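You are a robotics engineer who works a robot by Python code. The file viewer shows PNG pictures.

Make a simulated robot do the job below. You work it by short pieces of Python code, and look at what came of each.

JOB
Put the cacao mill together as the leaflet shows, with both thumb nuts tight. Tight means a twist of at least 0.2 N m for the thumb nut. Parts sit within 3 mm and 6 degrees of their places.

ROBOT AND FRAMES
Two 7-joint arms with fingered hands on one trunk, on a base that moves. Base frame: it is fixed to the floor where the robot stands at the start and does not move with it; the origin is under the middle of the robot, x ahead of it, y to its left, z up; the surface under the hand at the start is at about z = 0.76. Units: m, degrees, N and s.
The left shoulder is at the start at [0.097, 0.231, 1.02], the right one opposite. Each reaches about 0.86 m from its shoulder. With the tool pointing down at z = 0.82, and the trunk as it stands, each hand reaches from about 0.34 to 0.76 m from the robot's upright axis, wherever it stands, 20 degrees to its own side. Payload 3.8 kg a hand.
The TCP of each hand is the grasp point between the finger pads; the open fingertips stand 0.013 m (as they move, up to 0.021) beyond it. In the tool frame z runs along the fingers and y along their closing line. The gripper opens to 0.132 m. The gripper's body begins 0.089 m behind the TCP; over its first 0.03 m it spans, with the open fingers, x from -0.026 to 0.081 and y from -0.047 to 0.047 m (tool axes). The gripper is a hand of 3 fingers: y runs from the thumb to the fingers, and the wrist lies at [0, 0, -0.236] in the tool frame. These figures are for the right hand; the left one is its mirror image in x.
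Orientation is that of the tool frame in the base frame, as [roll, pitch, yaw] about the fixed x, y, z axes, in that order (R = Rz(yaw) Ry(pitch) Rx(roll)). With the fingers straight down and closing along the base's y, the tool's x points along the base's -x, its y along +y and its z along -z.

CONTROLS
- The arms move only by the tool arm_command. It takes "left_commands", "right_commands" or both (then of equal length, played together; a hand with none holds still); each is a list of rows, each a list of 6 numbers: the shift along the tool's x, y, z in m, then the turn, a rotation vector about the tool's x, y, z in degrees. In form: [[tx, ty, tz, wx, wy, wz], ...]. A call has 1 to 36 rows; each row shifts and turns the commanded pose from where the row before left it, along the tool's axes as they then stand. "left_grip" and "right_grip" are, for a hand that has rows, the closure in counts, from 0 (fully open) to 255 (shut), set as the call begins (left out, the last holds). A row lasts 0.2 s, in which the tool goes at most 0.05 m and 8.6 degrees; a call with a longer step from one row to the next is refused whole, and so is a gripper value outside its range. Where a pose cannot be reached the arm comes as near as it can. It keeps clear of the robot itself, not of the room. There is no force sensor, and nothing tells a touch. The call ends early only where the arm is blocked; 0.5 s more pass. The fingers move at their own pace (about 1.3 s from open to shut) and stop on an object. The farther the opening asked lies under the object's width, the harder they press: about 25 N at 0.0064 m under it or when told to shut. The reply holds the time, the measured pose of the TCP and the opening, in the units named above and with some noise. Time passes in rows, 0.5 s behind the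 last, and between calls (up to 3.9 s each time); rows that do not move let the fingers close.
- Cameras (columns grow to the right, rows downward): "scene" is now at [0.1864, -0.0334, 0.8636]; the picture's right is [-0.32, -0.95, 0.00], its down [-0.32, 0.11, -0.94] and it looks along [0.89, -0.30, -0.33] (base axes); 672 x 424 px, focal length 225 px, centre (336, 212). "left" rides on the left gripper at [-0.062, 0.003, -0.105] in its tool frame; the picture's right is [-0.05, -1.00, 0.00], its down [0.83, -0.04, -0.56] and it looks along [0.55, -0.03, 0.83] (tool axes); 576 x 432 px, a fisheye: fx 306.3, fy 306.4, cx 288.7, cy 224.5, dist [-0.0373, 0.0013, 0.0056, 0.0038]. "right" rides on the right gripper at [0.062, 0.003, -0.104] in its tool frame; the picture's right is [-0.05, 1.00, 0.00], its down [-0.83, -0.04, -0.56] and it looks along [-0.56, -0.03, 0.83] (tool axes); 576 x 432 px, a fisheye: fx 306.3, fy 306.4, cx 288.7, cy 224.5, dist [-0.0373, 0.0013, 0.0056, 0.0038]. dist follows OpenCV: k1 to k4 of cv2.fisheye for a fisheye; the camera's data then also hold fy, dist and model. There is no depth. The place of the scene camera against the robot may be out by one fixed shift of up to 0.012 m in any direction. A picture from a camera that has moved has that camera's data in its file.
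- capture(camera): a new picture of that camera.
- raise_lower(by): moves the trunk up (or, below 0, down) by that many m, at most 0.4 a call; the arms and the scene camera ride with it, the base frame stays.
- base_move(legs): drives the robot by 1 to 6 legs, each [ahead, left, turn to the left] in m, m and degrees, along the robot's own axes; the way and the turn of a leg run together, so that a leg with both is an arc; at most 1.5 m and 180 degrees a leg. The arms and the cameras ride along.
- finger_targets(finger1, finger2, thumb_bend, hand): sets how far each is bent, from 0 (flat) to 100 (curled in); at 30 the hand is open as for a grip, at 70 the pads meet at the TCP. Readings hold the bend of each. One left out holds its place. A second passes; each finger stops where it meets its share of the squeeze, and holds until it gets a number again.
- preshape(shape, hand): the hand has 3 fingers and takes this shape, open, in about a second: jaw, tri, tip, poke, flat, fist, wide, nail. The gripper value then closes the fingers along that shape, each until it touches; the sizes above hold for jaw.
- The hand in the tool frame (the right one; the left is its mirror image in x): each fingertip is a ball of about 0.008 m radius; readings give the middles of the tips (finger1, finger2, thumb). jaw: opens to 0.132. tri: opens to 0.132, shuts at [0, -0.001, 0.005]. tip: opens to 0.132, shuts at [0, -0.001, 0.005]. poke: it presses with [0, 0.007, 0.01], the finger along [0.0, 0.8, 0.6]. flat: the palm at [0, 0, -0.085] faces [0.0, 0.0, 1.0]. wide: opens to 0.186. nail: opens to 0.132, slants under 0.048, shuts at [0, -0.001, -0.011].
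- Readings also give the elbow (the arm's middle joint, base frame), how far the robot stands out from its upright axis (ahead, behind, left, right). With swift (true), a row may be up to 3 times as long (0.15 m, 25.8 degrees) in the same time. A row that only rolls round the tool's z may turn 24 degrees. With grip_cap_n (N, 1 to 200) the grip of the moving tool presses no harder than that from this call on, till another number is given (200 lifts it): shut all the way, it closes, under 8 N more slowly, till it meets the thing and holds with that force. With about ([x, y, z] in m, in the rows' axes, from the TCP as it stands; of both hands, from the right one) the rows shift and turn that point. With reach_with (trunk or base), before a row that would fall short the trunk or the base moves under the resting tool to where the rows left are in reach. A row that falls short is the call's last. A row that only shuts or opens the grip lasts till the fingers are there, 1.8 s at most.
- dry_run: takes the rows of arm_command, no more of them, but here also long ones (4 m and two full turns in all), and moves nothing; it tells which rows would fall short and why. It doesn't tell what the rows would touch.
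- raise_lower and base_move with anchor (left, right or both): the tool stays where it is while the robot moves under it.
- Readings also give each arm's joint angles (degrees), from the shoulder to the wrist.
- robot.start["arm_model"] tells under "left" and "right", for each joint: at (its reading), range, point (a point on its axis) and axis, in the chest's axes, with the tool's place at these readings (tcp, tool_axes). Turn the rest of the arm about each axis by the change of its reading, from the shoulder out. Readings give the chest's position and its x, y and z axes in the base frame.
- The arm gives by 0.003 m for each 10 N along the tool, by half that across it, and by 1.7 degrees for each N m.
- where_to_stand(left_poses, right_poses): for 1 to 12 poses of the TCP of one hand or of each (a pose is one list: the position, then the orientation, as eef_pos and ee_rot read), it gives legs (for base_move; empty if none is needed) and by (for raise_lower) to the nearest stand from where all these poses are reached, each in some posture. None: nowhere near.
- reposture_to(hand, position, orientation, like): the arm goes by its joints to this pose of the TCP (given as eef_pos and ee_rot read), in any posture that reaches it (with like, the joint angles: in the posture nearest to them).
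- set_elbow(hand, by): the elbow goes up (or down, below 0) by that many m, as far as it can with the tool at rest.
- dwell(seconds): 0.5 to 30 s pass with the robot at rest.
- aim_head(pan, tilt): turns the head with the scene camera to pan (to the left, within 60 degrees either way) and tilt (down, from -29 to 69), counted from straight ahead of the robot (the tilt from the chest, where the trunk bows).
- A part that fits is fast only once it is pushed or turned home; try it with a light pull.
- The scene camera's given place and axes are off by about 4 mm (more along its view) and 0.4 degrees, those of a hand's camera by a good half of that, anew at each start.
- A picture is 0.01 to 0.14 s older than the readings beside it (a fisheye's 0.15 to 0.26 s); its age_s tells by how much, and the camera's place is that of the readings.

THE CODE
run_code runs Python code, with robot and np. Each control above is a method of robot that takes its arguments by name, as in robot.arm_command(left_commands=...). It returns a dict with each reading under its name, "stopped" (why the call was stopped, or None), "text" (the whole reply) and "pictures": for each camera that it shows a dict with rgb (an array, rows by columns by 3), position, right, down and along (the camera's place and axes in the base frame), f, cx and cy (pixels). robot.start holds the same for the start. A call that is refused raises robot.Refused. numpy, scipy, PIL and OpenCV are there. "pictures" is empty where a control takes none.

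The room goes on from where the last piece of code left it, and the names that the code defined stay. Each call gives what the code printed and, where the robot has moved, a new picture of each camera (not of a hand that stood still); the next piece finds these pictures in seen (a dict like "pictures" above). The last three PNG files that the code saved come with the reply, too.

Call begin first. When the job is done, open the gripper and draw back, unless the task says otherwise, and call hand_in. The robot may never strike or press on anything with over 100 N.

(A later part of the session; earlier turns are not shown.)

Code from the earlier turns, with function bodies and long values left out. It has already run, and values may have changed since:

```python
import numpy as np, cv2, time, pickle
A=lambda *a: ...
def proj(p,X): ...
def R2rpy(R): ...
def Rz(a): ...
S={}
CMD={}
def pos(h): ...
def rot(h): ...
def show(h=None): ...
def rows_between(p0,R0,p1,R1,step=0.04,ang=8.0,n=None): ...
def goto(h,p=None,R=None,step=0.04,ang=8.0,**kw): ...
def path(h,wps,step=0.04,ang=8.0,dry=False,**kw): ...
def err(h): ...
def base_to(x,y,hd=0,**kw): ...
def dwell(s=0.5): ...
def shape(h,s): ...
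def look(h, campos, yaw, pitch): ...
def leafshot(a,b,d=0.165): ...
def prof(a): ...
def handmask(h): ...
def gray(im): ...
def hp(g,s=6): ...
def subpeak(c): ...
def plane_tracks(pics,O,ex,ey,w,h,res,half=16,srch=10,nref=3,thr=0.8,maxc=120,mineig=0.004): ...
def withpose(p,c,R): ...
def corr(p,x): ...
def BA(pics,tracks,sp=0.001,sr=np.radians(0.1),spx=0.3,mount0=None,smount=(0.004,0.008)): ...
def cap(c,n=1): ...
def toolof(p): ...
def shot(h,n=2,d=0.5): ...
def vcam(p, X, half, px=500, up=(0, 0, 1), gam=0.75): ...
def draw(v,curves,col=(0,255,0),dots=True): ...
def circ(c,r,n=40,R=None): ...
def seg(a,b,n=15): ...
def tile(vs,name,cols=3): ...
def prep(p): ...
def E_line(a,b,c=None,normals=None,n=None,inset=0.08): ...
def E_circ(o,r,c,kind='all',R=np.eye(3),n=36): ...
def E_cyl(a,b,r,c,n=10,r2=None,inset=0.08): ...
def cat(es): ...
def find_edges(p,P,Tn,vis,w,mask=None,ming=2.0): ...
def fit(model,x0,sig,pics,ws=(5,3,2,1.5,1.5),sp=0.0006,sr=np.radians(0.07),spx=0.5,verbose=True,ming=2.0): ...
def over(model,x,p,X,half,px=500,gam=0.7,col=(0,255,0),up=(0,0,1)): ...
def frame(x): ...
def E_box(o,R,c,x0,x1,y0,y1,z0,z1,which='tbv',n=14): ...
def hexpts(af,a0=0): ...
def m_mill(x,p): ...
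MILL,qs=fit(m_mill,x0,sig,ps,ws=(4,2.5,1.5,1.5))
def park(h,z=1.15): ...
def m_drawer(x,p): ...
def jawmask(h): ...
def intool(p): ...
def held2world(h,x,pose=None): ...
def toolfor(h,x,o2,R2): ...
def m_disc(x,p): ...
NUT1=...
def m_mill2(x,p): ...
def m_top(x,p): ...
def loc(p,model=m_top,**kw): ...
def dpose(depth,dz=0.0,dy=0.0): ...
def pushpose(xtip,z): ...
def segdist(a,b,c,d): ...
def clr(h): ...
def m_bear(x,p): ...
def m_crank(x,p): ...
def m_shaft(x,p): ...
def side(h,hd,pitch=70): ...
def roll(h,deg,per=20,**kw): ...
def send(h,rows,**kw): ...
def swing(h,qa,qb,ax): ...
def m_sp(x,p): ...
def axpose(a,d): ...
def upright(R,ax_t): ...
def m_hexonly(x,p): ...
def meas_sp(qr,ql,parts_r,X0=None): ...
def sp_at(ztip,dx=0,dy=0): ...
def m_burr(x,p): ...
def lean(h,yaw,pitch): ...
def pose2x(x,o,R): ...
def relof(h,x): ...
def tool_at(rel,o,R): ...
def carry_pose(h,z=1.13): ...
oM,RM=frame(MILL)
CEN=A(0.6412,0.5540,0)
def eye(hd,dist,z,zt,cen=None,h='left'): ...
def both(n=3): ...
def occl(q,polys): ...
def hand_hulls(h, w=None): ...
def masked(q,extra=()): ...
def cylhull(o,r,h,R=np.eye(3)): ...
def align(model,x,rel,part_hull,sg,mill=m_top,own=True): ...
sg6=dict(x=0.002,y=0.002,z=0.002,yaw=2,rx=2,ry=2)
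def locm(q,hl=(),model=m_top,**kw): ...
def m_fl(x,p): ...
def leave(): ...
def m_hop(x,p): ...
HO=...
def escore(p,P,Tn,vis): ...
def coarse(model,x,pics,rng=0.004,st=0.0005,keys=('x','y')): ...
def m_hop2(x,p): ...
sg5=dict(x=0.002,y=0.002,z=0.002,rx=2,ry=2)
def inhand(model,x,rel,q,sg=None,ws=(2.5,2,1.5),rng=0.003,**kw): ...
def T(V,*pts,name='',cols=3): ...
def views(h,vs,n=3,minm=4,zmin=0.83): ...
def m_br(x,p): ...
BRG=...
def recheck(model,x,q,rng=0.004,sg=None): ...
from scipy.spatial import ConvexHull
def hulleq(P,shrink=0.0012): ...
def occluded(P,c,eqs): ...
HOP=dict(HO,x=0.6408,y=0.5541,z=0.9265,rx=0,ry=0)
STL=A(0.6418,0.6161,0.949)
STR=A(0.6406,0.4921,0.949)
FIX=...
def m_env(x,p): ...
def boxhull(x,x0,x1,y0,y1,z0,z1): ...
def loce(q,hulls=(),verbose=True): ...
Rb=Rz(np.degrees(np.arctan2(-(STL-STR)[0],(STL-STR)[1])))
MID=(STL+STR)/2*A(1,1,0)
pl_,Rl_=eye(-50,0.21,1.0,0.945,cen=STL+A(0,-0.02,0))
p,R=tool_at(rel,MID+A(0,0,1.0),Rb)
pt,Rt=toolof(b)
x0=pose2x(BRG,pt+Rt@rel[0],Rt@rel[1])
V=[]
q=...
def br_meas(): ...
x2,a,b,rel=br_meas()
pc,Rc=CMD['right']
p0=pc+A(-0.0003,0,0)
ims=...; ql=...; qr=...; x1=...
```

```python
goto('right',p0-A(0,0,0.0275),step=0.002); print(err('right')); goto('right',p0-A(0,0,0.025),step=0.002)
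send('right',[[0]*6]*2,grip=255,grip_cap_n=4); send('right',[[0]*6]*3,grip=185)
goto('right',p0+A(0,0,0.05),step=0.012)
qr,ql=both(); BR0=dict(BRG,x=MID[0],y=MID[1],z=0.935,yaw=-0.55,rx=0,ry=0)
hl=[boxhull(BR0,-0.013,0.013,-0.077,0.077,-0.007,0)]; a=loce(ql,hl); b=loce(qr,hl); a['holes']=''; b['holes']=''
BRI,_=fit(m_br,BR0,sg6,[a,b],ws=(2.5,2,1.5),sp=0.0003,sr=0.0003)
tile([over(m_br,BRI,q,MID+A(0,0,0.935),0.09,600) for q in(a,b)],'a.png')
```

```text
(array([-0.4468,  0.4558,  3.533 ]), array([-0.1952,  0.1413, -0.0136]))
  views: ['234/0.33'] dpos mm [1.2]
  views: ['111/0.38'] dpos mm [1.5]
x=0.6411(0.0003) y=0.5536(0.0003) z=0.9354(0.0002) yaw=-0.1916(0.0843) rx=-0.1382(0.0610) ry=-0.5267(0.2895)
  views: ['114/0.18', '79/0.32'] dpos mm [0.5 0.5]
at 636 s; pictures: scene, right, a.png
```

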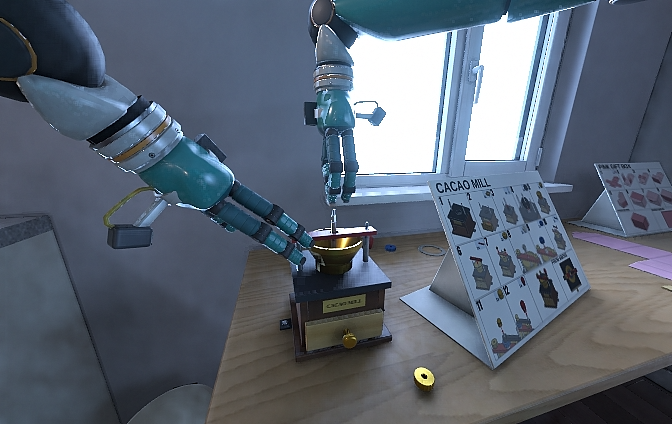

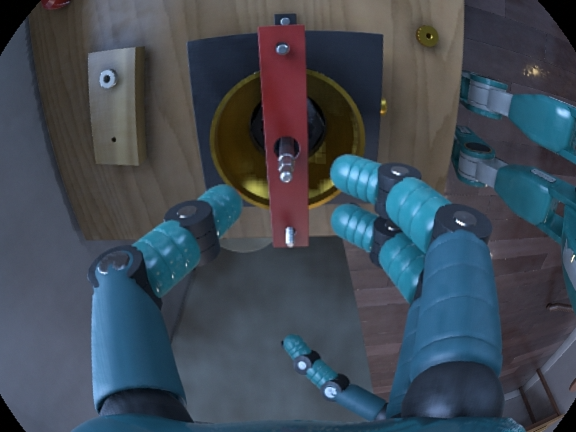

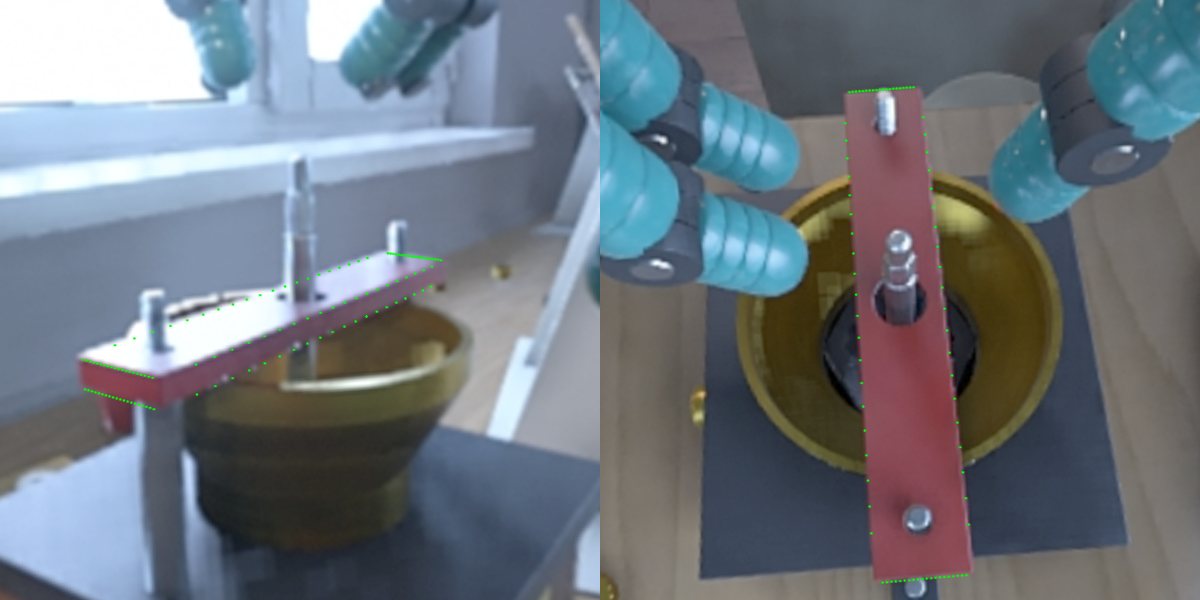

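```python
goto('right',A(0.62,0.54,1.06),step=0.03); goto('right',A(0.48,0.49,1.0),lean('right',30,0),grip=120,grip_cap_n=10)
pl_,Rl_=look('left',(0.45,0.72,0.90),-82,22); path('left',[(A(0.50,0.70,1.0),None),(pl_+A(0,0.03,0.1),Rl_),(pl_+A(0,0.03,0),Rl_)],step=0.03)
N0=A(NUT1['x'],NUT1['y'],0.7725); NV=[]
for off,yw in((A(-0.03,0,0.035),0),(A(0,-0.01,0.03),60),(A(0,0,0.025),0)):
    goto('right',N0+off+A(0,0,0.01),lean('right',yw,0),step=0.03); NV.append(masked(shot('right',3)))
ql=masked(cap('left',3)); print(clr('right'))
def m_nut(x,p):
    c=p['position']; o,R=frame(x); k=p.get('nk','TBHS'); es=[]
    if 'T' in k: es.append(E_circ(o,x['r'],c,'all',R,48))
    if 'B' in k: es.append(E_circ(o-R[:,2]*x['h'],x['r'],c,'near',R,30))
    if 'H' in k: es.append(E_circ(o,x['rh'],c,'all',R,16))
    if 'S' in k: es+=E_cyl(o,o-R[:,2]*x['h'],x['r'],c,4,inset=0.25)
    return es
ql['nk']='TBS'
NUT,qs=fit(m_nut,dict(x=N0[0],y=N0[1],z=N0[2],r=0.013,h=0.011,rh=0.003),dict(x=0.002,y=0.002,z=0.002,r=0.001,h=0.002,rh=0.001),NV+[ql],ws=(4,3,2,1.5))
tile([over(m_nut,NUT,q,N0-A(0,0,0.004),0.02,400) for q in qs],'a.png',4)
```

```text
[np.float64(0.326), np.float64(0.157), np.float64(0.109)]
x=0.4796(0.0004) y=0.4684(0.0004) z=0.7734(0.0006) r=0.0126(0.0001) h=0.0085(0.0005) rh=0.0033(0.0001)
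  views: ['56/0.45', '63/0.63', '58/0.58', '16/0.16'] dpos mm [0.2 0.6 0.7 0.2]
at 650 s; pictures: scene, right, left, a.png
```

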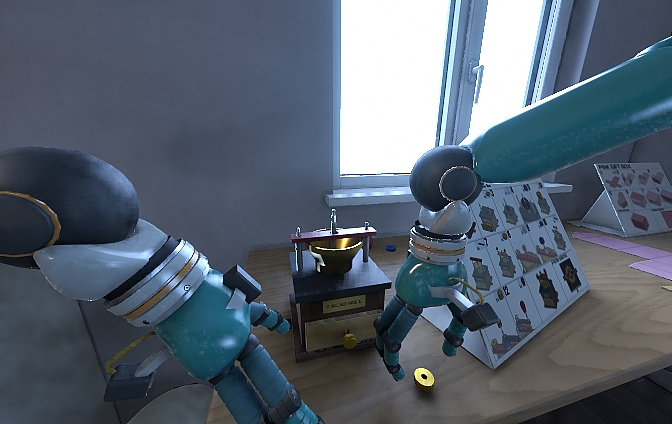

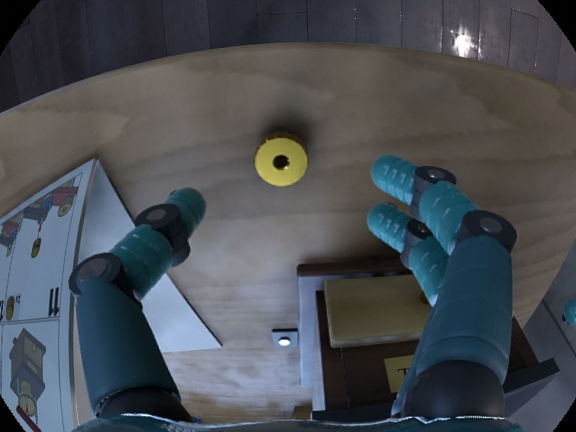

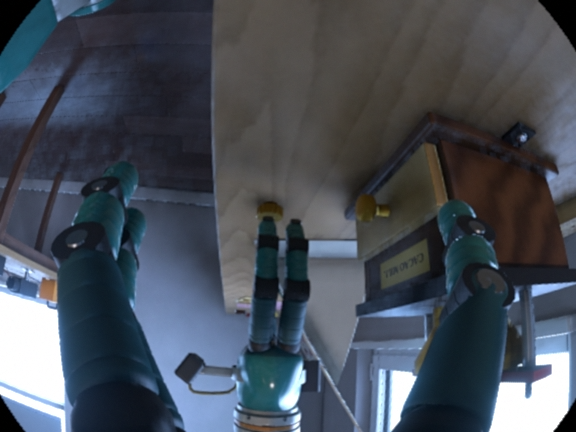

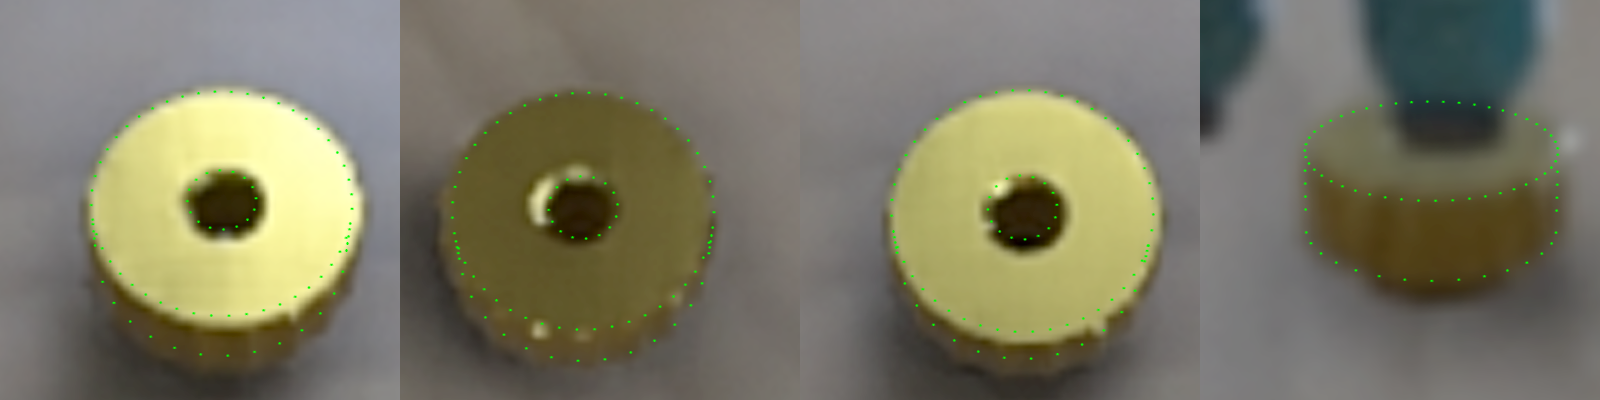

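```python
for q in NV: q['nk']='TH'
ql['nk']='TS'
x0=dict(NUT,r=0.0134,h=0.0115,rh=0.0037); x0=coarse(m_nut,x0,NV,0.002,0.0005)
NUT,qs=fit(m_nut,x0,dict(x=0.002,y=0.002,z=0.002,r=0.001,rh=0.001),NV+[ql],ws=(2,1.5))
x,qq=recheck(m_nut,NUT,NV[2],sg=dict(x=0.002,y=0.002))
Rg=lean('right',0,0); g=A(x['x'],x['y'],0.785)-Rg[:,1]*0.002
goto('right',g+A(0,0,0.01),Rg,grip=178); goto('right',g,step=0.004)
for z in(0.781,0.778,0.776,0.774):
    goto('right',A(g[0],g[1],z),step=0.002); dwell(); e=err('right'); print(z,e[0])
    if e[0][2]>2.6: break
q=masked(shot('right')); q['nk']='TH'; x,qq=recheck(m_nut,NUT,q,sg=dict(x=0.002,y=0.002,z=0.002)); ql=cap('left',2)
tile([over(m_nut,x,qq,g-A(0,0,0.012),0.035,500),vcam(ql,g-A(0,0,0.012),0.035,500)],'a.png')
```

```text
x=0.4788(0.0004) y=0.4679(0.0004) z=0.7740(0.0007) r=0.0130(0.0001) rh=0.0038(0.0001)
  views: ['64/0.12', '62/0.44', '64/0.19', '5/0.17'] dpos mm [0.2 1.  1.1 0.3]
x=0.4770(0.0001) y=0.4678(0.0001)
  views: ['63/0.49'] dpos mm 
0.781 [1.3647 0.8236 0.9   ]
0.778 [ 1.1923 -0.4175 -0.3   ]
0.776 [-0.4687 -0.8313  0.9   ]
0.774 [0.6392 0.7632 0.1   ]
x=0.4783(0.0002) y=0.4684(0.0000) z=0.7725(0.0003)
  views: ['64/0.15'] dpos mm
at 656 s; pictures: scene, right, a.png
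```

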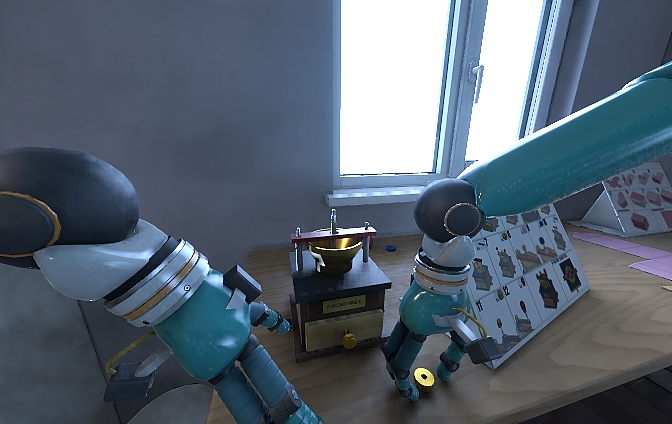

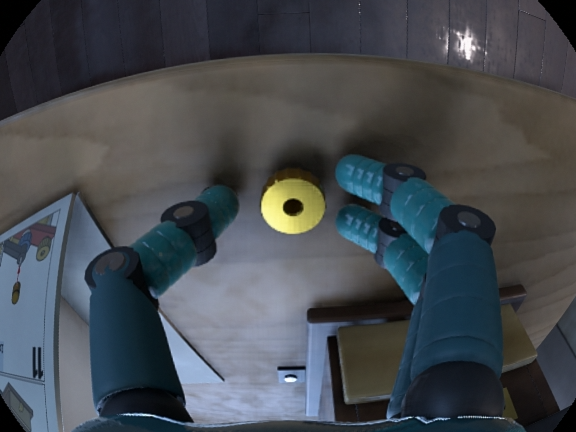

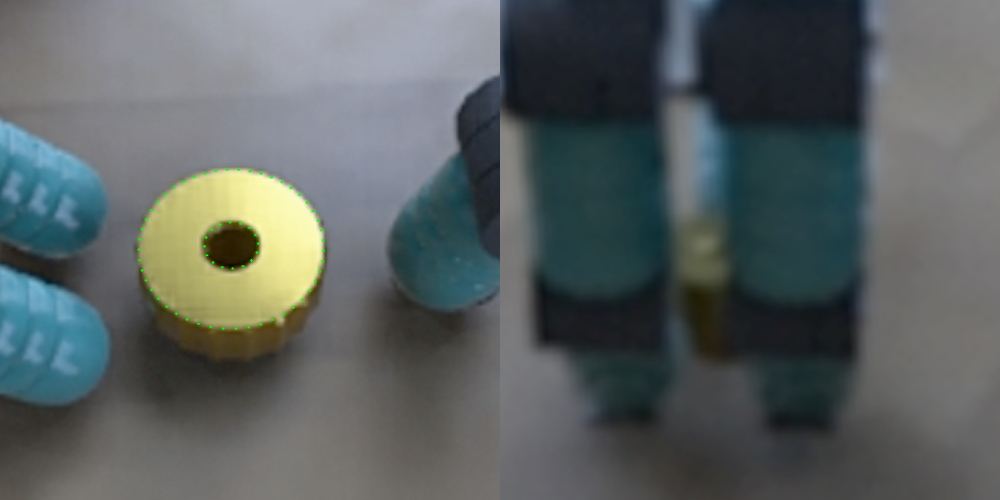

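```python
g=A(x['x'],x['y']-0.002,0.7727); goto('right',g,step=0.002); dwell(); print(err('right'))
send('right',[[0]*6]*4,grip=255,grip_cap_n=6); print(S['right_width'],S['right_fingertips'],err('right'))
send('right',[[0]*6]*2,grip=255,grip_cap_n=12); print(S['right_width'])
rel=relof('right',dict(x,z=0.7725))
goto('right',g+A(0,0,0.012),step=0.003); goto('right',g+A(0,0,0.07),step=0.015)
q=masked(shot('right',3)); q['nk']='THB'; rel,x1,qq=inhand(m_nut,NUT,rel,q,sg5); print(rel[0],S['right_width'],S['right_fingertips'])
goto('right',None,lean('right',90,0),ang=15); qr,ql=both()
tile([over(m_nut,x1,qq,g+A(0,0,0.065),0.03,500),vcam(ql,g+A(0,0,0.07),0.04,500)],'a.png')
```

```text
(array([0.3609, 0.4367, 2.3   ]), array([ 0. ,  0. , -0.1]))
0.0208 [[0.0122, 0.0191, 0.0047], [-0.0118, 0.0181, 0.0045], [-0.0001, -0.0185, 0.004]] (array([0.4773, 0.6945, 1.9   ]), array([-0.1   , -0.1   , -0.0001]))
0.0181
x=0.4793(0.0002) y=0.4691(0.0001) z=0.8398(0.0005) rx=-0.7017(1.1442) ry=-3.1875(0.5333)
  views: ['40/0.21'] dpos mm 
[-0.001   0.0027  0.0029] 0.0186 [[0.0122, 0.0191, 0.0047], [-0.0123, 0.0173, 0.0051], [0.0005, -0.0167, 0.0042]]
at 664 s; pictures: scene, right, a.png
```

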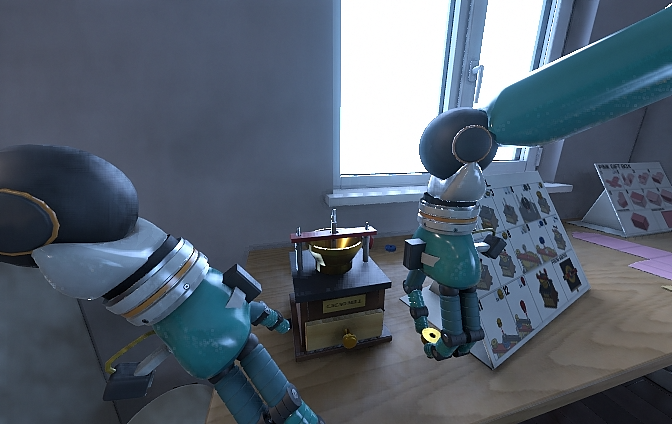

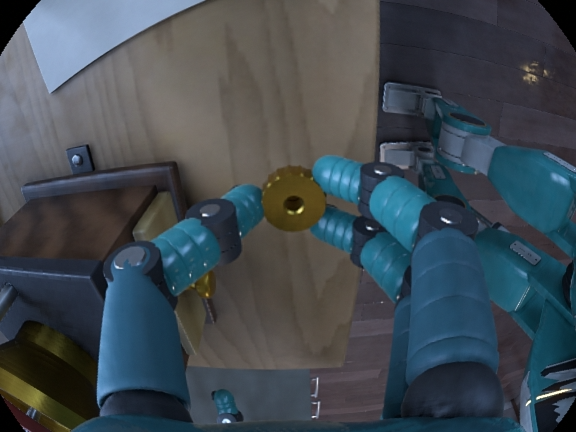

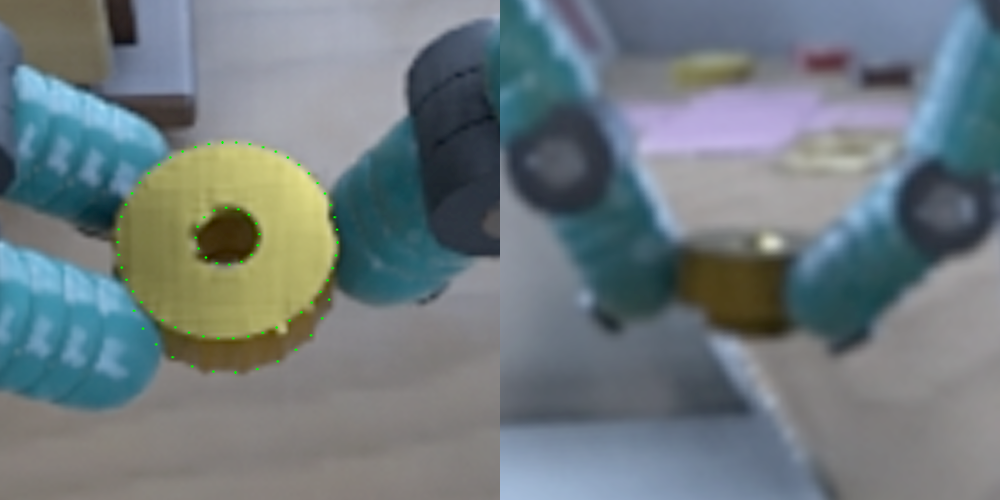

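```python
goto('right',A(0.49,0.50,1.03),step=0.025)
pl_,Rl_=eye(-55,0.21,0.985,0.955,cen=STL); path('left',[(A(0.47,0.72,1.0),None),(pl_+A(-0.02,0.03,0.02),Rl_),(pl_,Rl_)],step=0.03)
goto('right',A(STL[0],STL[1],1.03),lean('right',35,0),step=0.025); goto('right',A(STL[0],STL[1],0.975),step=0.012)
BRH=boxhull(BRI,-0.013,0.013,-0.077,0.077,-0.007,0); FIX.append(hulleq(BRH,-0.0005))
def m_env(x,p):
    c=p['position']; q=dict(p,nohex=True); es=m_top(x,q); o,R=frame(HOP)
    es+=[E_circ(o,HOP['R'],c,'all',R,60),E_circ(o,HOP['Ri'],c,'all',R,60)]
    P,Tn,vis=cat(es); P2,Tn2,vis2=cat(m_br(BRI,dict(p,holes='')))
    if 'occ_' not in p or len(p['occ_'])!=len(P)+len(P2): p['occ_']=np.r_[occluded(P,c,FIX+p.get('occl',[])),occluded(P2,c,p.get('occl',[]))]
    return [(np.r_[P,P2],np.r_[Tn,Tn2],np.r_[vis,vis2]&~p['occ_'])]
def nut_meas(stud,name='a.png',hf=0.024,fixh=True):
    global rel
    qr,ql=both(); qr['nk']='THB'; r2,x1,qq=inhand(m_nut,NUT,rel,masked(qr),sg5,verbose=False,rng=0.001)
    hl=[cylhull(frame(x1)[0],0.0135,0.012)]; a=loce(ql,hl); b=loce(qr,hl)
    pt,Rt=toolof(b); x0=pose2x(NUT,pt+Rt@r2[0],Rt@r2[1]); o,R=frame(x0); print('own top',np.round((o-stud)*1000,2),'axis',np.round(np.degrees(R[:2,2]),1))
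    a['nk']='TBS'; b['nk']='THB'
    x2=coarse(m_nut,x0,[a,b],0.001,0.0005,('x','y','z'))
    x2,_=fit(m_nut,x2,sg5,[a,b],ws=(2,1.5),sp=0.0004,sr=0.0003,verbose=False); o,R=frame(x2)
    print('both top',np.round((o-stud)*1000,2),'axis',np.round(np.degrees(R[:2,2]),1),'bottom',np.round((o-R[:,2]*NUT['h']-stud)*1000,2))
    V=[draw(over(m_nut,x2,q,(o+stud)/2,hf,500,gam=0.65),[circ(stud,0.003,12)],(255,0,0)) for q in(b,a)]
    return x2,a,b,r2,V
NUT['h']=0.012
x2,a,b,rel,V1=nut_meas(STL)
goto('right',None,lean('right',110,0),ang=15); x2,a,b,rel,V2=nut_meas(STL); tile(V1+V2,'a.png',2); show('right')
```

```text
views: ['346/0.32'] dpos mm [0.9]
  views: ['195/0.32'] dpos mm [0.8]
own top [ 0.61  1.51 22.36] axis [-5.2 -3.1]
both top [ 0.3   1.3  23.01] axis [-5.1 -3.3] bottom [ 1.37  1.98 11.07]
  views: ['348/0.34'] dpos mm [0.8]
  views: ['144/0.24'] dpos mm [0.9]
own top [-0.    0.69 22.36] axis [ 1.8 -4.8]
both top [-0.08  0.99 21.79] axis [ 1.4 -4.4] bottom [-0.38  1.91  9.83]
right [0.6433 0.6157 0.976 ] [-179.8    0.1  -70.1] w 0.0182 q [ 106.   33.  -86.   63.  103.  -84. -149.] elb [0.43 0.4  1.24]
at 675 s; pictures: scene, right, left, a.png
```

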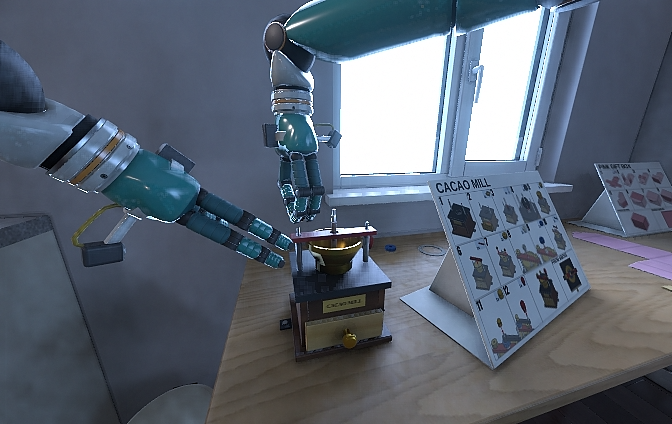

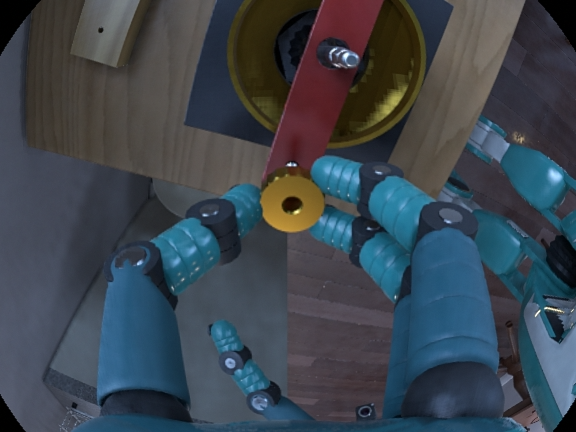

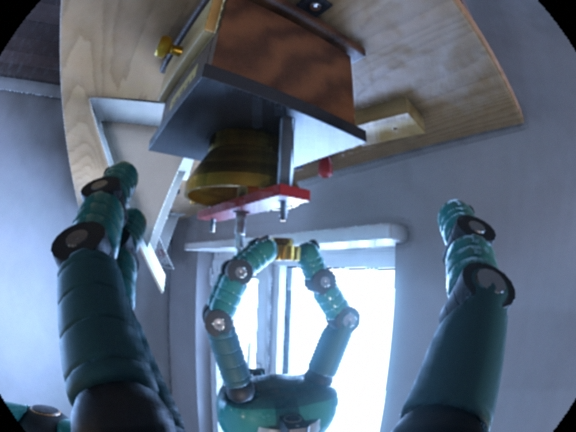

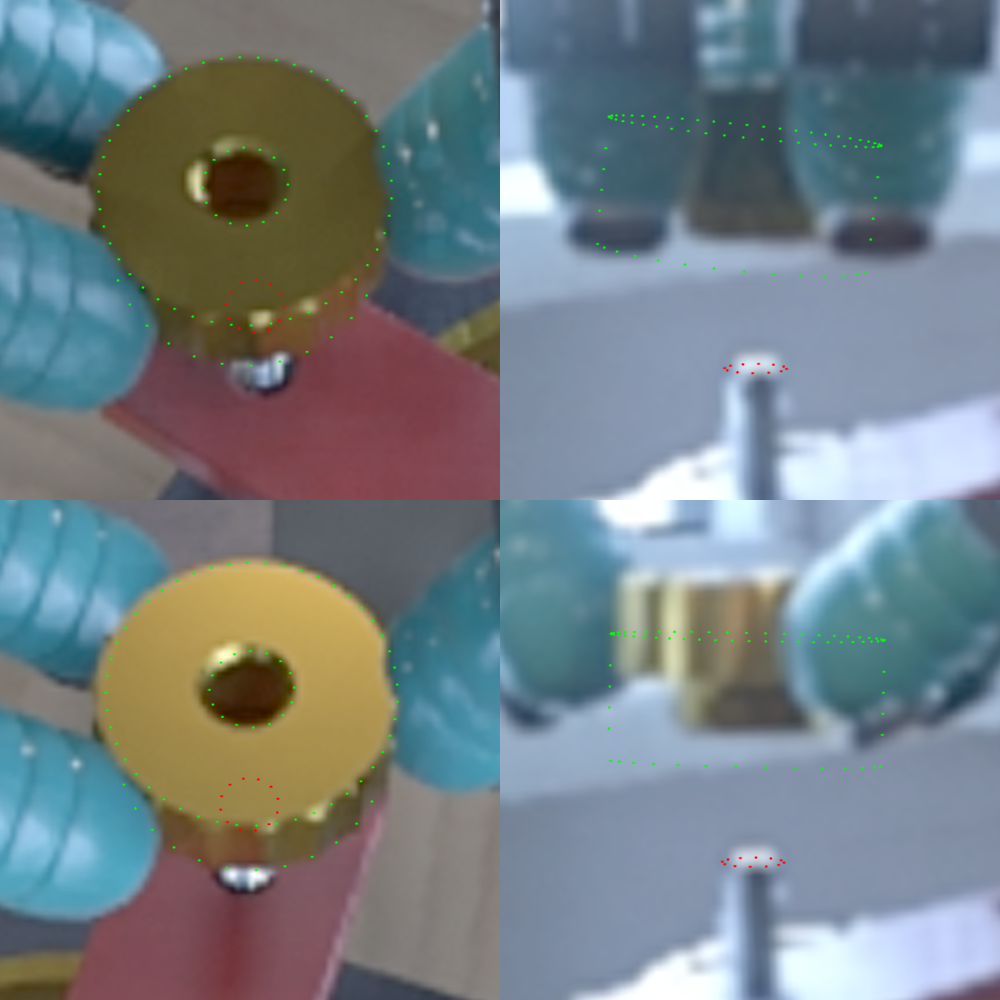

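```python
def m_nut(x,p):
    c=p['position']; o,R=frame(x); k=p.get('nk','TBHS'); es=[]; ez=R[:,2]
    if 'T' in k: es.append(E_circ(o,x['r'],c,'all',R,48))
    if 'B' in k: es.append(E_circ(o-ez*x['h1'],x['r'],c,'near',R,30))
    if 'H' in k: es.append(E_circ(o,x['rh'],c,'all',R,16))
    if 'S' in k: es+=E_cyl(o,o-ez*x['h1'],x['r'],c,6,inset=0.2)
    if 'C' in k: es+=[E_circ(o-ez*x['h'],x['rc'],c,'near',R,30)]+E_cyl(o-ez*x['h1'],o-ez*x['h'],x['rc'],c,3,inset=0.35)
    return es
a['nk']='TBSC'; b['nk']='THB'; a['mask']=jawmask('left'); b['mask']=jawmask('right')
def finger_mask(q,h='right',r=0.0085):
    q['mask']=jawmask(q['cam']); p,R=pos(h),rot(h); c=q['position']
    for t in S[h+'_fingertips']:
        s=np.sign(t[1]); P=[p+R@(np.array(t)+u*A(0,s*0.016,-0.018)) for u in np.linspace(0,1,5)]
        for X in P:
            if q['cam']!=h and np.linalg.norm(X-c)>np.linalg.norm(p-c)+0.004: continue
            u=proj(q,X); cv2.circle(q['mask'],tuple(int(round(v)) for v in u),int(r*306/np.linalg.norm(X-c)+1.5),0,-1)
    return q
finger_mask(a); finger_mask(b)
x0=dict(x=STL[0]+0.0005,y=STL[1]-0.001,z=0.9765,yaw=110,rx=0,ry=0,r=0.0124,h1=0.0102,h=0.0145,rc=0.0066,rh=0.0036)
x0=coarse(m_nut,x0,[a,b],0.002,0.0005,('x','y','z'))
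NUT,_=fit(m_nut,x0,dict(sg5,r=0.0005,h1=0.001,h=0.001,rc=0.001,rh=0.0005),[a,b],ws=(2,1.5),sp=0.0003,sr=0.0003)
o,R=frame(NUT); print((o-STL)*1000,np.degrees(R[:2,2]))
tile([over(m_nut,NUT,q,o-A(0,0,0.007),0.022,500,gam=0.65) for q in(b,a)],'a.png')
```

```text
x=0.6425(0.0003) y=0.6144(0.0003) z=0.9759(0.0003) rx=-0.3124(0.5940) ry=-0.9832(0.4127) r=0.0129(0.0001) h1=0.0092(0.0002) h=0.0143(0.0001) rc=0.0054(0.0002) rh=0.0039(0.0001)
  views: ['61/0.31', '51/0.22'] dpos mm [0.3 0.3]
[ 0.7348 -1.6954 26.9426] [ 0.0427 -1.0307]
at 675 s; pictures: a.png
```

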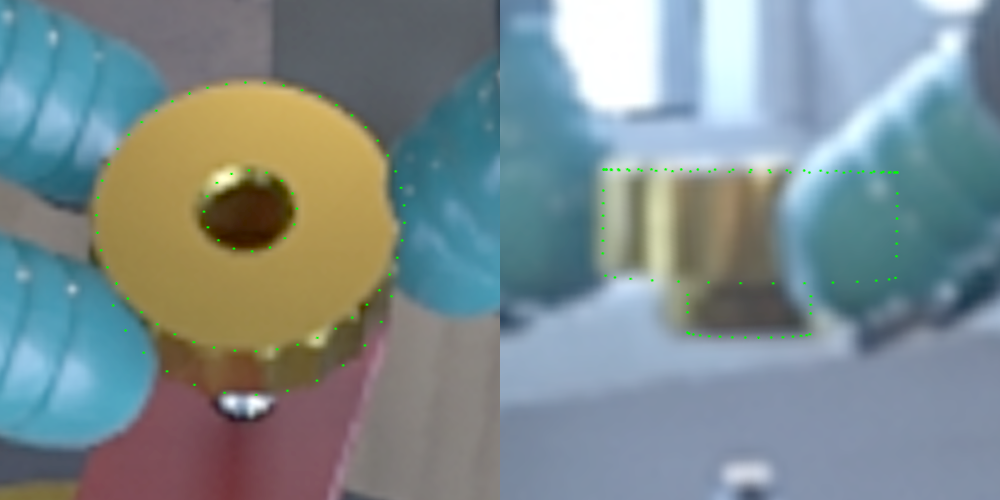

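```python
NUT.update(r=0.0127,rc=0.007,h1=0.0094,h=0.0143,rh=0.0038)
def nut_meas(stud,hf=0.02,x0=None,hand=True,nkl='TBSC',nkr='THB'):
    qr,ql=both(); pc,Rc=CMD['right']
    hl=[cylhull(pc+Rc@rel[0],0.0135,0.014)]; a=loce(ql,hl,False); b=loce(qr,hl,False)
    pt,Rt=toolof(b)
    if x0 is None: x0=pose2x(NUT,pt+Rt@rel[0],Rt@rel[1])
    a['nk']=nkl; b['nk']=nkr; finger_mask(a); finger_mask(b)
    x2=coarse(m_nut,x0,[a,b],0.0015,0.0005,('x','y','z'))
    x2,_=fit(m_nut,x2,dict(sg5,rx=1,ry=1),[a,b],ws=(2,1.5),sp=0.0003,sr=0.0003,verbose=False); o,R=frame(x2)
    print('top',np.round((o-stud)*1000,2),'axis',np.round(np.degrees(R[:2,2]),1),'bottom',np.round((o-R[:,2]*NUT['h']-stud)*1000,2),'tool err',np.round((pt-pc)*1000,1))
    V=[draw(over(m_nut,x2,q,o-A(0,0,0.01),hf,450,gam=0.65),[circ(stud,0.003,12)],(255,0,0)) for q in(b,a)]
    return x2,a,b,(Rt.T@(o-pt),Rt.T@R),V
pt,Rt=toolof(b); o,R=frame(NUT); rel=(Rt.T@(o-pt),Rt.T@Rz(110)); print(rel[0])
x2,a,b,rel,V1=nut_meas(STL); o,R=frame(x2); print(rel[0])
pc,Rc=CMD['right']; nt=Rc.T@(o-pc)     # nut top in the commanded tool frame
rel=(rel[0],Rc.T@Rz(110))
Rg=lean('right',125,0); goto('right',STL+A(0,0,0.0143+0.0025)-Rg@nt,Rg,step=0.004); show('right')
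x2,a,b,r2,V2=nut_meas(STL); tile(V1+V2,'a.png',4)
```

```text
[ 0.0008  0.0019 -0.0002]
top [ 0.97 -1.83 27.18] axis [ 1.2 -0.8] bottom [ 0.67 -1.62 12.89] tool err [ 2.2 -0.2  0.6]
[ 0.0011  0.0017 -0.0006]
right [0.6404 0.6161 0.9651] [179.9   0.1 -54.8] w 0.0182 q [ 105.   33.  -86.   64.  102.  -84. -164.] elb [0.44 0.4  1.23]
top [-1.03 -1.46 17.07] axis [0.2 0.2] bottom [-1.08 -1.51  2.77] tool err [ 1.7 -0.6  0.8]
at 677 s; pictures: scene, right, a.png
```

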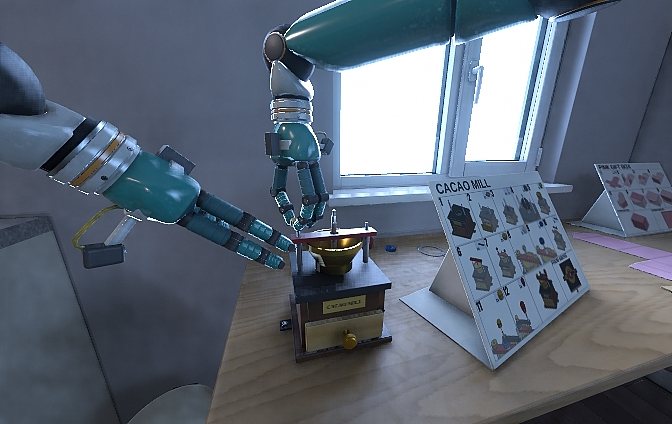

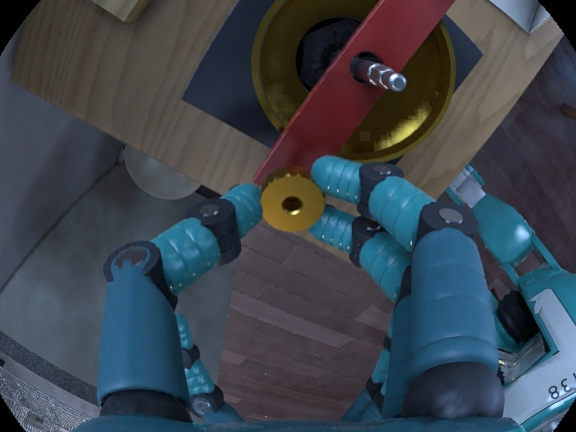

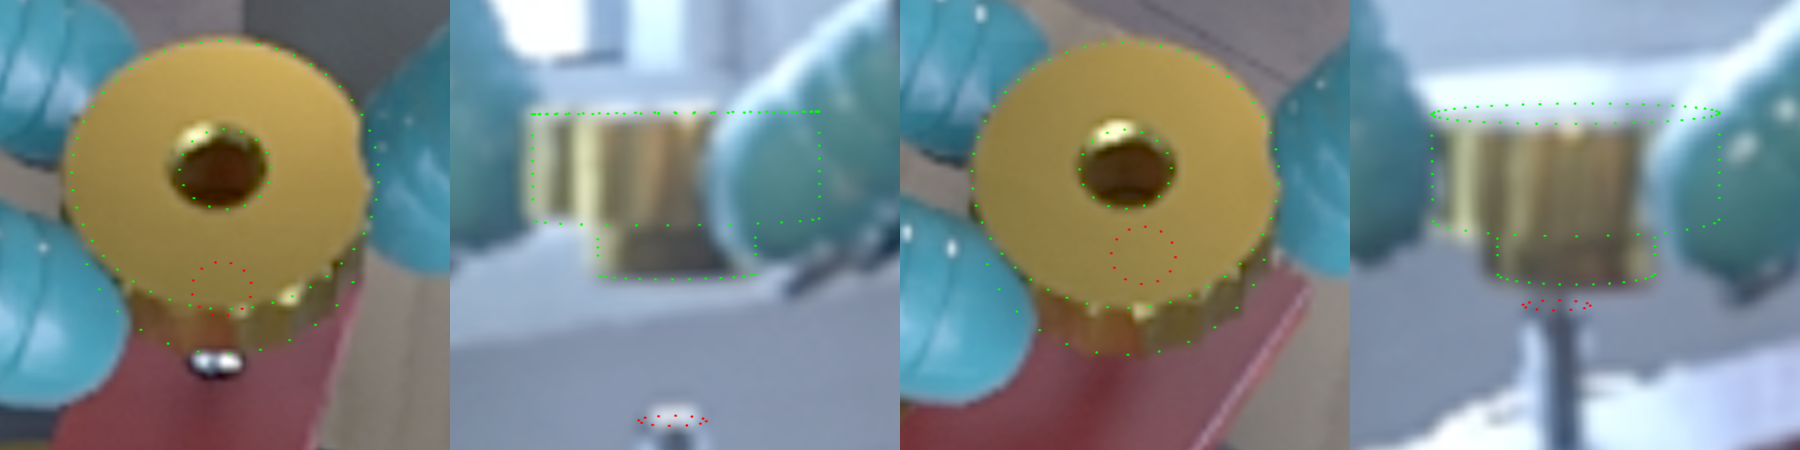

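```python
rel=(r2[0],rel[1]); print(rel[0])
for it in range(3):
    o,R=frame(x2); d=(STL-(o-R[:,2]*0.012))*A(1,1,0)
    if np.linalg.norm(d)<0.0004: break
    goto('right',CMD['right'][0]+d); x2,a,b,r2,V2=nut_meas(STL)
tile(V2,'a.png'); print(r2[0])
```

```text
[ 0.0012  0.0025 -0.0007]
top [-0.21  1.02 16.51] axis [ 1.4 -1.7] bottom [-0.56  1.43  2.22] tool err [ 1.2 -0.1  0.8]
top [ 0.53 -0.18 16.5 ] axis [ 0.7 -1.3] bottom [0.36 0.14 2.2 ] tool err [1.5 0.2 0.6]
[ 0.001   0.0021 -0.0002]
at 679 s; pictures: scene, a.png
```

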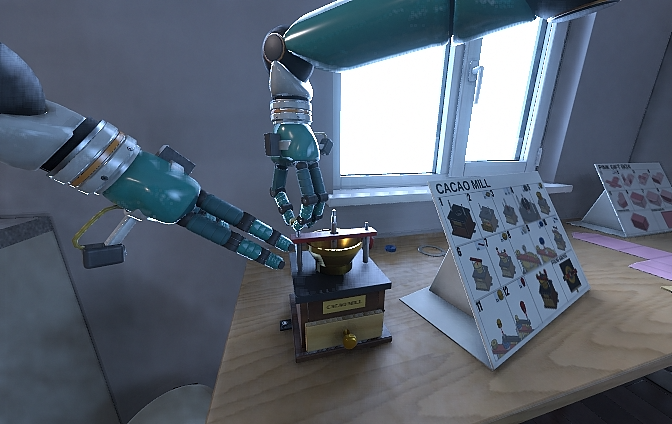

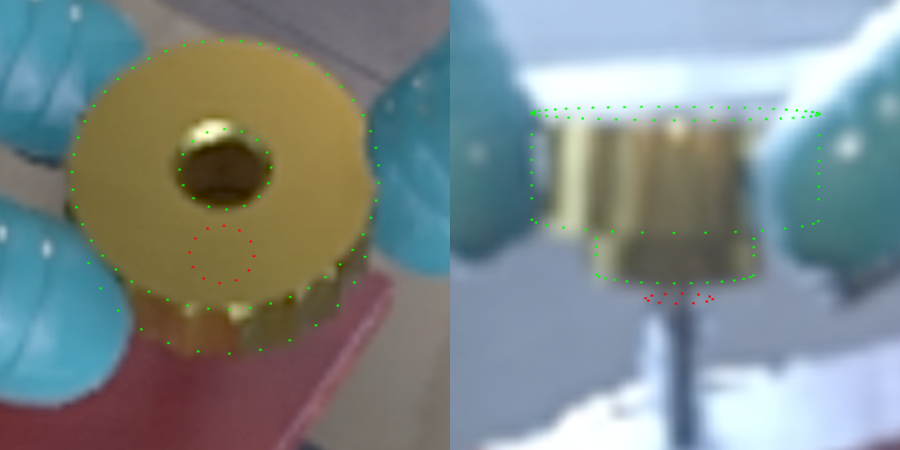

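```python
NT=A(0.001,0.0022,0)
def yaw_of(h='right'):
    R=CMD[h][1]; return np.degrees(np.arctan2(-R[1,0],-R[0,0]))
def turn(deg,dz=0.0,per=8.0,h='right',**kw):
    # turn about the upright axis through the point NT of the tool; deg<0 is clockwise from above
    p0,R0=CMD[h]; c=p0+R0@NT; n=max(1,int(np.ceil(abs(deg)/per))); rows=[]; p,R=p0,R0
    for i in range(1,n+1):
        R1=Rz(deg*i/n)@R0; p1=c+A(0,0,dz*i/n)-R1@NT; rows+=rows_between(p,R,p1,R1,n=1); p,R=p1,R1
    return send(h,rows,**kw)
pc=CMD['right'][0]; goto('right',pc-A(0,0,0.0042),step=0.0015); x2,a,b,r2,V1=nut_meas(STL); print(r2[0],err('right'))
turn(-90,-0.0006); x2,a,b,r2,V2=nut_meas(STL); print(r2[0],err('right'))
tile(V1+V2,'a.png',4)
```

```text
top [-0.08 -0.28 12.68] axis [-0.6  0.7] bottom [ 0.06 -0.45 -1.62] tool err [0.8 0.3 0.4]
[ 0.0012  0.0021 -0.0009] (array([ 0.4203, -0.7626,  0.6804]), array([0.0244, 0.1393, 0.1001]))
top [-0.65 -0.68 12.64] axis [-1.   1.2] bottom [-0.41 -0.98 -1.66] tool err [ 0.8 -0.5  1. ]
[ 0.0012  0.0026 -0.0008] (array([ 1.1916, -0.9017,  2.3804]), array([-0.0247, -0.1393, -0.1001]))
at 684 s; pictures: scene, right, a.png
```

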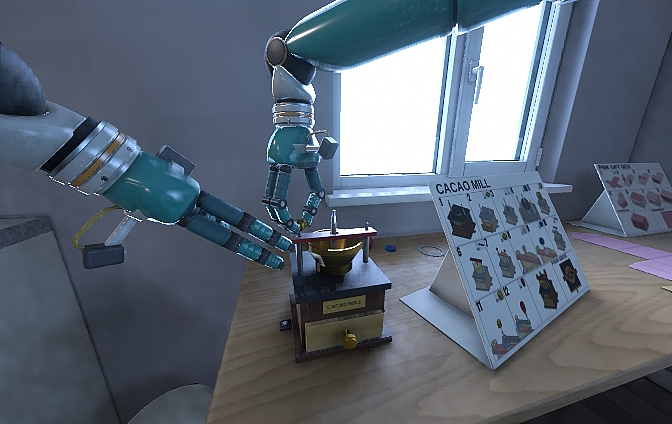

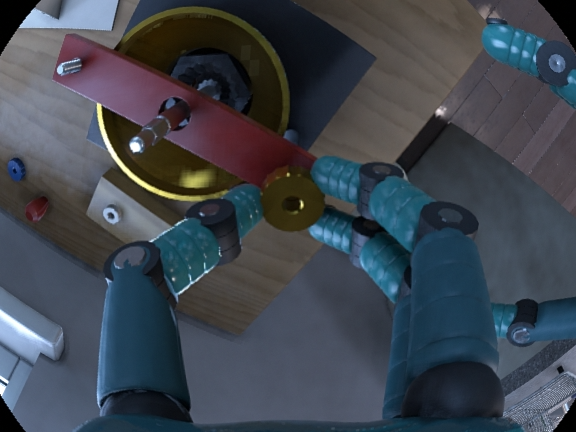

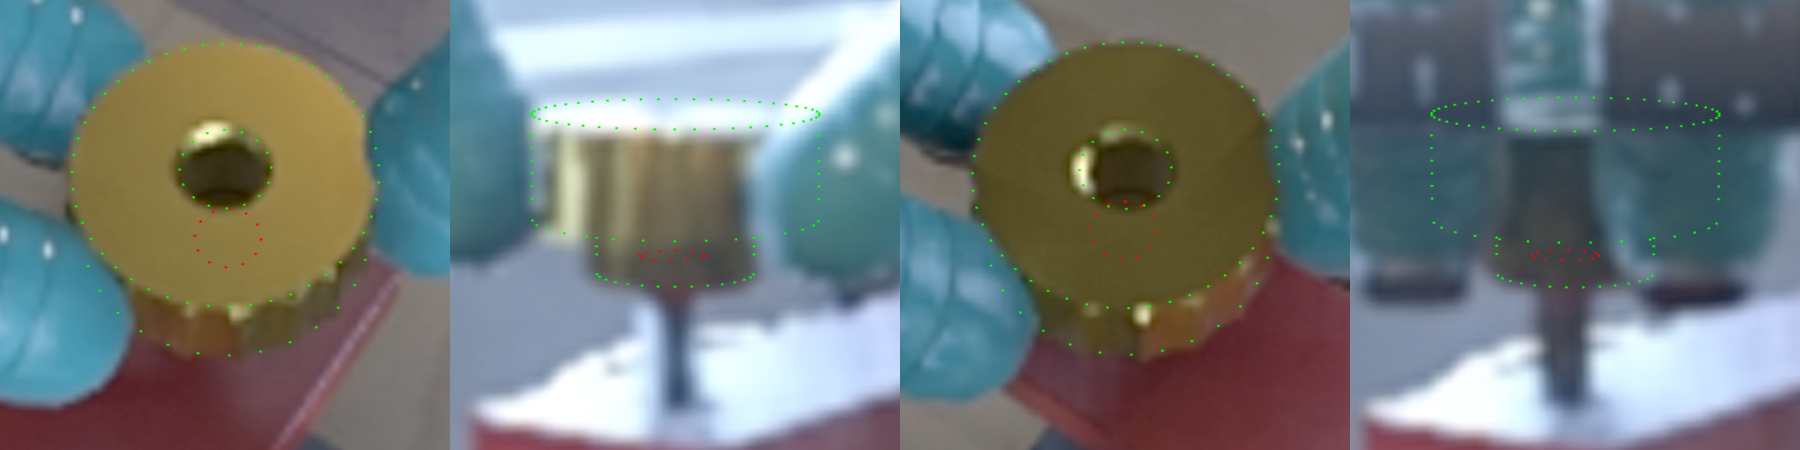

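```python
turn(-120,-0.0007); x2,a,b,r2,V1=nut_meas(STL); print(r2[0],err('right'))
turn(-120,-0.0007); x2,a,b,r2,V2=nut_meas(STL); print(r2[0],err('right')); show('right')
pc=CMD['right'][0]; goto('right',pc+A(0,0,0.003),step=0.001); x2,a,b,r2,V3=nut_meas(STL); print(r2[0],err('right'))
tile([V1[0],V2[0],V3[0],V1[1],V2[1],V3[1]],'a.png',3)
```

```text
top [ 0.34  0.07 12.54] axis [0.8 1.4] bottom [ 0.15 -0.28 -1.76] tool err [1.8 0.3 1.9]
[ 0.0012  0.0018 -0.0005] (array([ 2.2984, -0.716 ,  1.7804]), array([-0.0996, -0.0087,  0.    ]))
top [ 0.64 -0.64 13.25] axis [0.9 0.6] bottom [ 0.4  -0.79 -1.05] tool err [ 1.  -0.4  2.6]
[ 0.0016  0.0018 -0.0012] (array([2.278 , 0.0037, 2.3804]), array([-0.1329, -0.0483, -0.1001]))
right [0.643  0.6181 0.9608] [179.9  -0.1 -25.1] w 0.0181 q [ 121.   29. -119.   64.  132.  -67.  158.] elb [0.42 0.44 1.3 ]
top [ 0.93 -1.37 15.78] axis [-0.8  1.4] bottom [ 1.13 -1.71  1.49] tool err [ 1.6 -0.6  2.1]
[ 0.0015  0.0023 -0.0013] (array([ 1.1452, -0.9589,  2.3804]), array([-0.1813,  0.0845,  0.    ]))
at 693 s; pictures: scene, right, a.png
```

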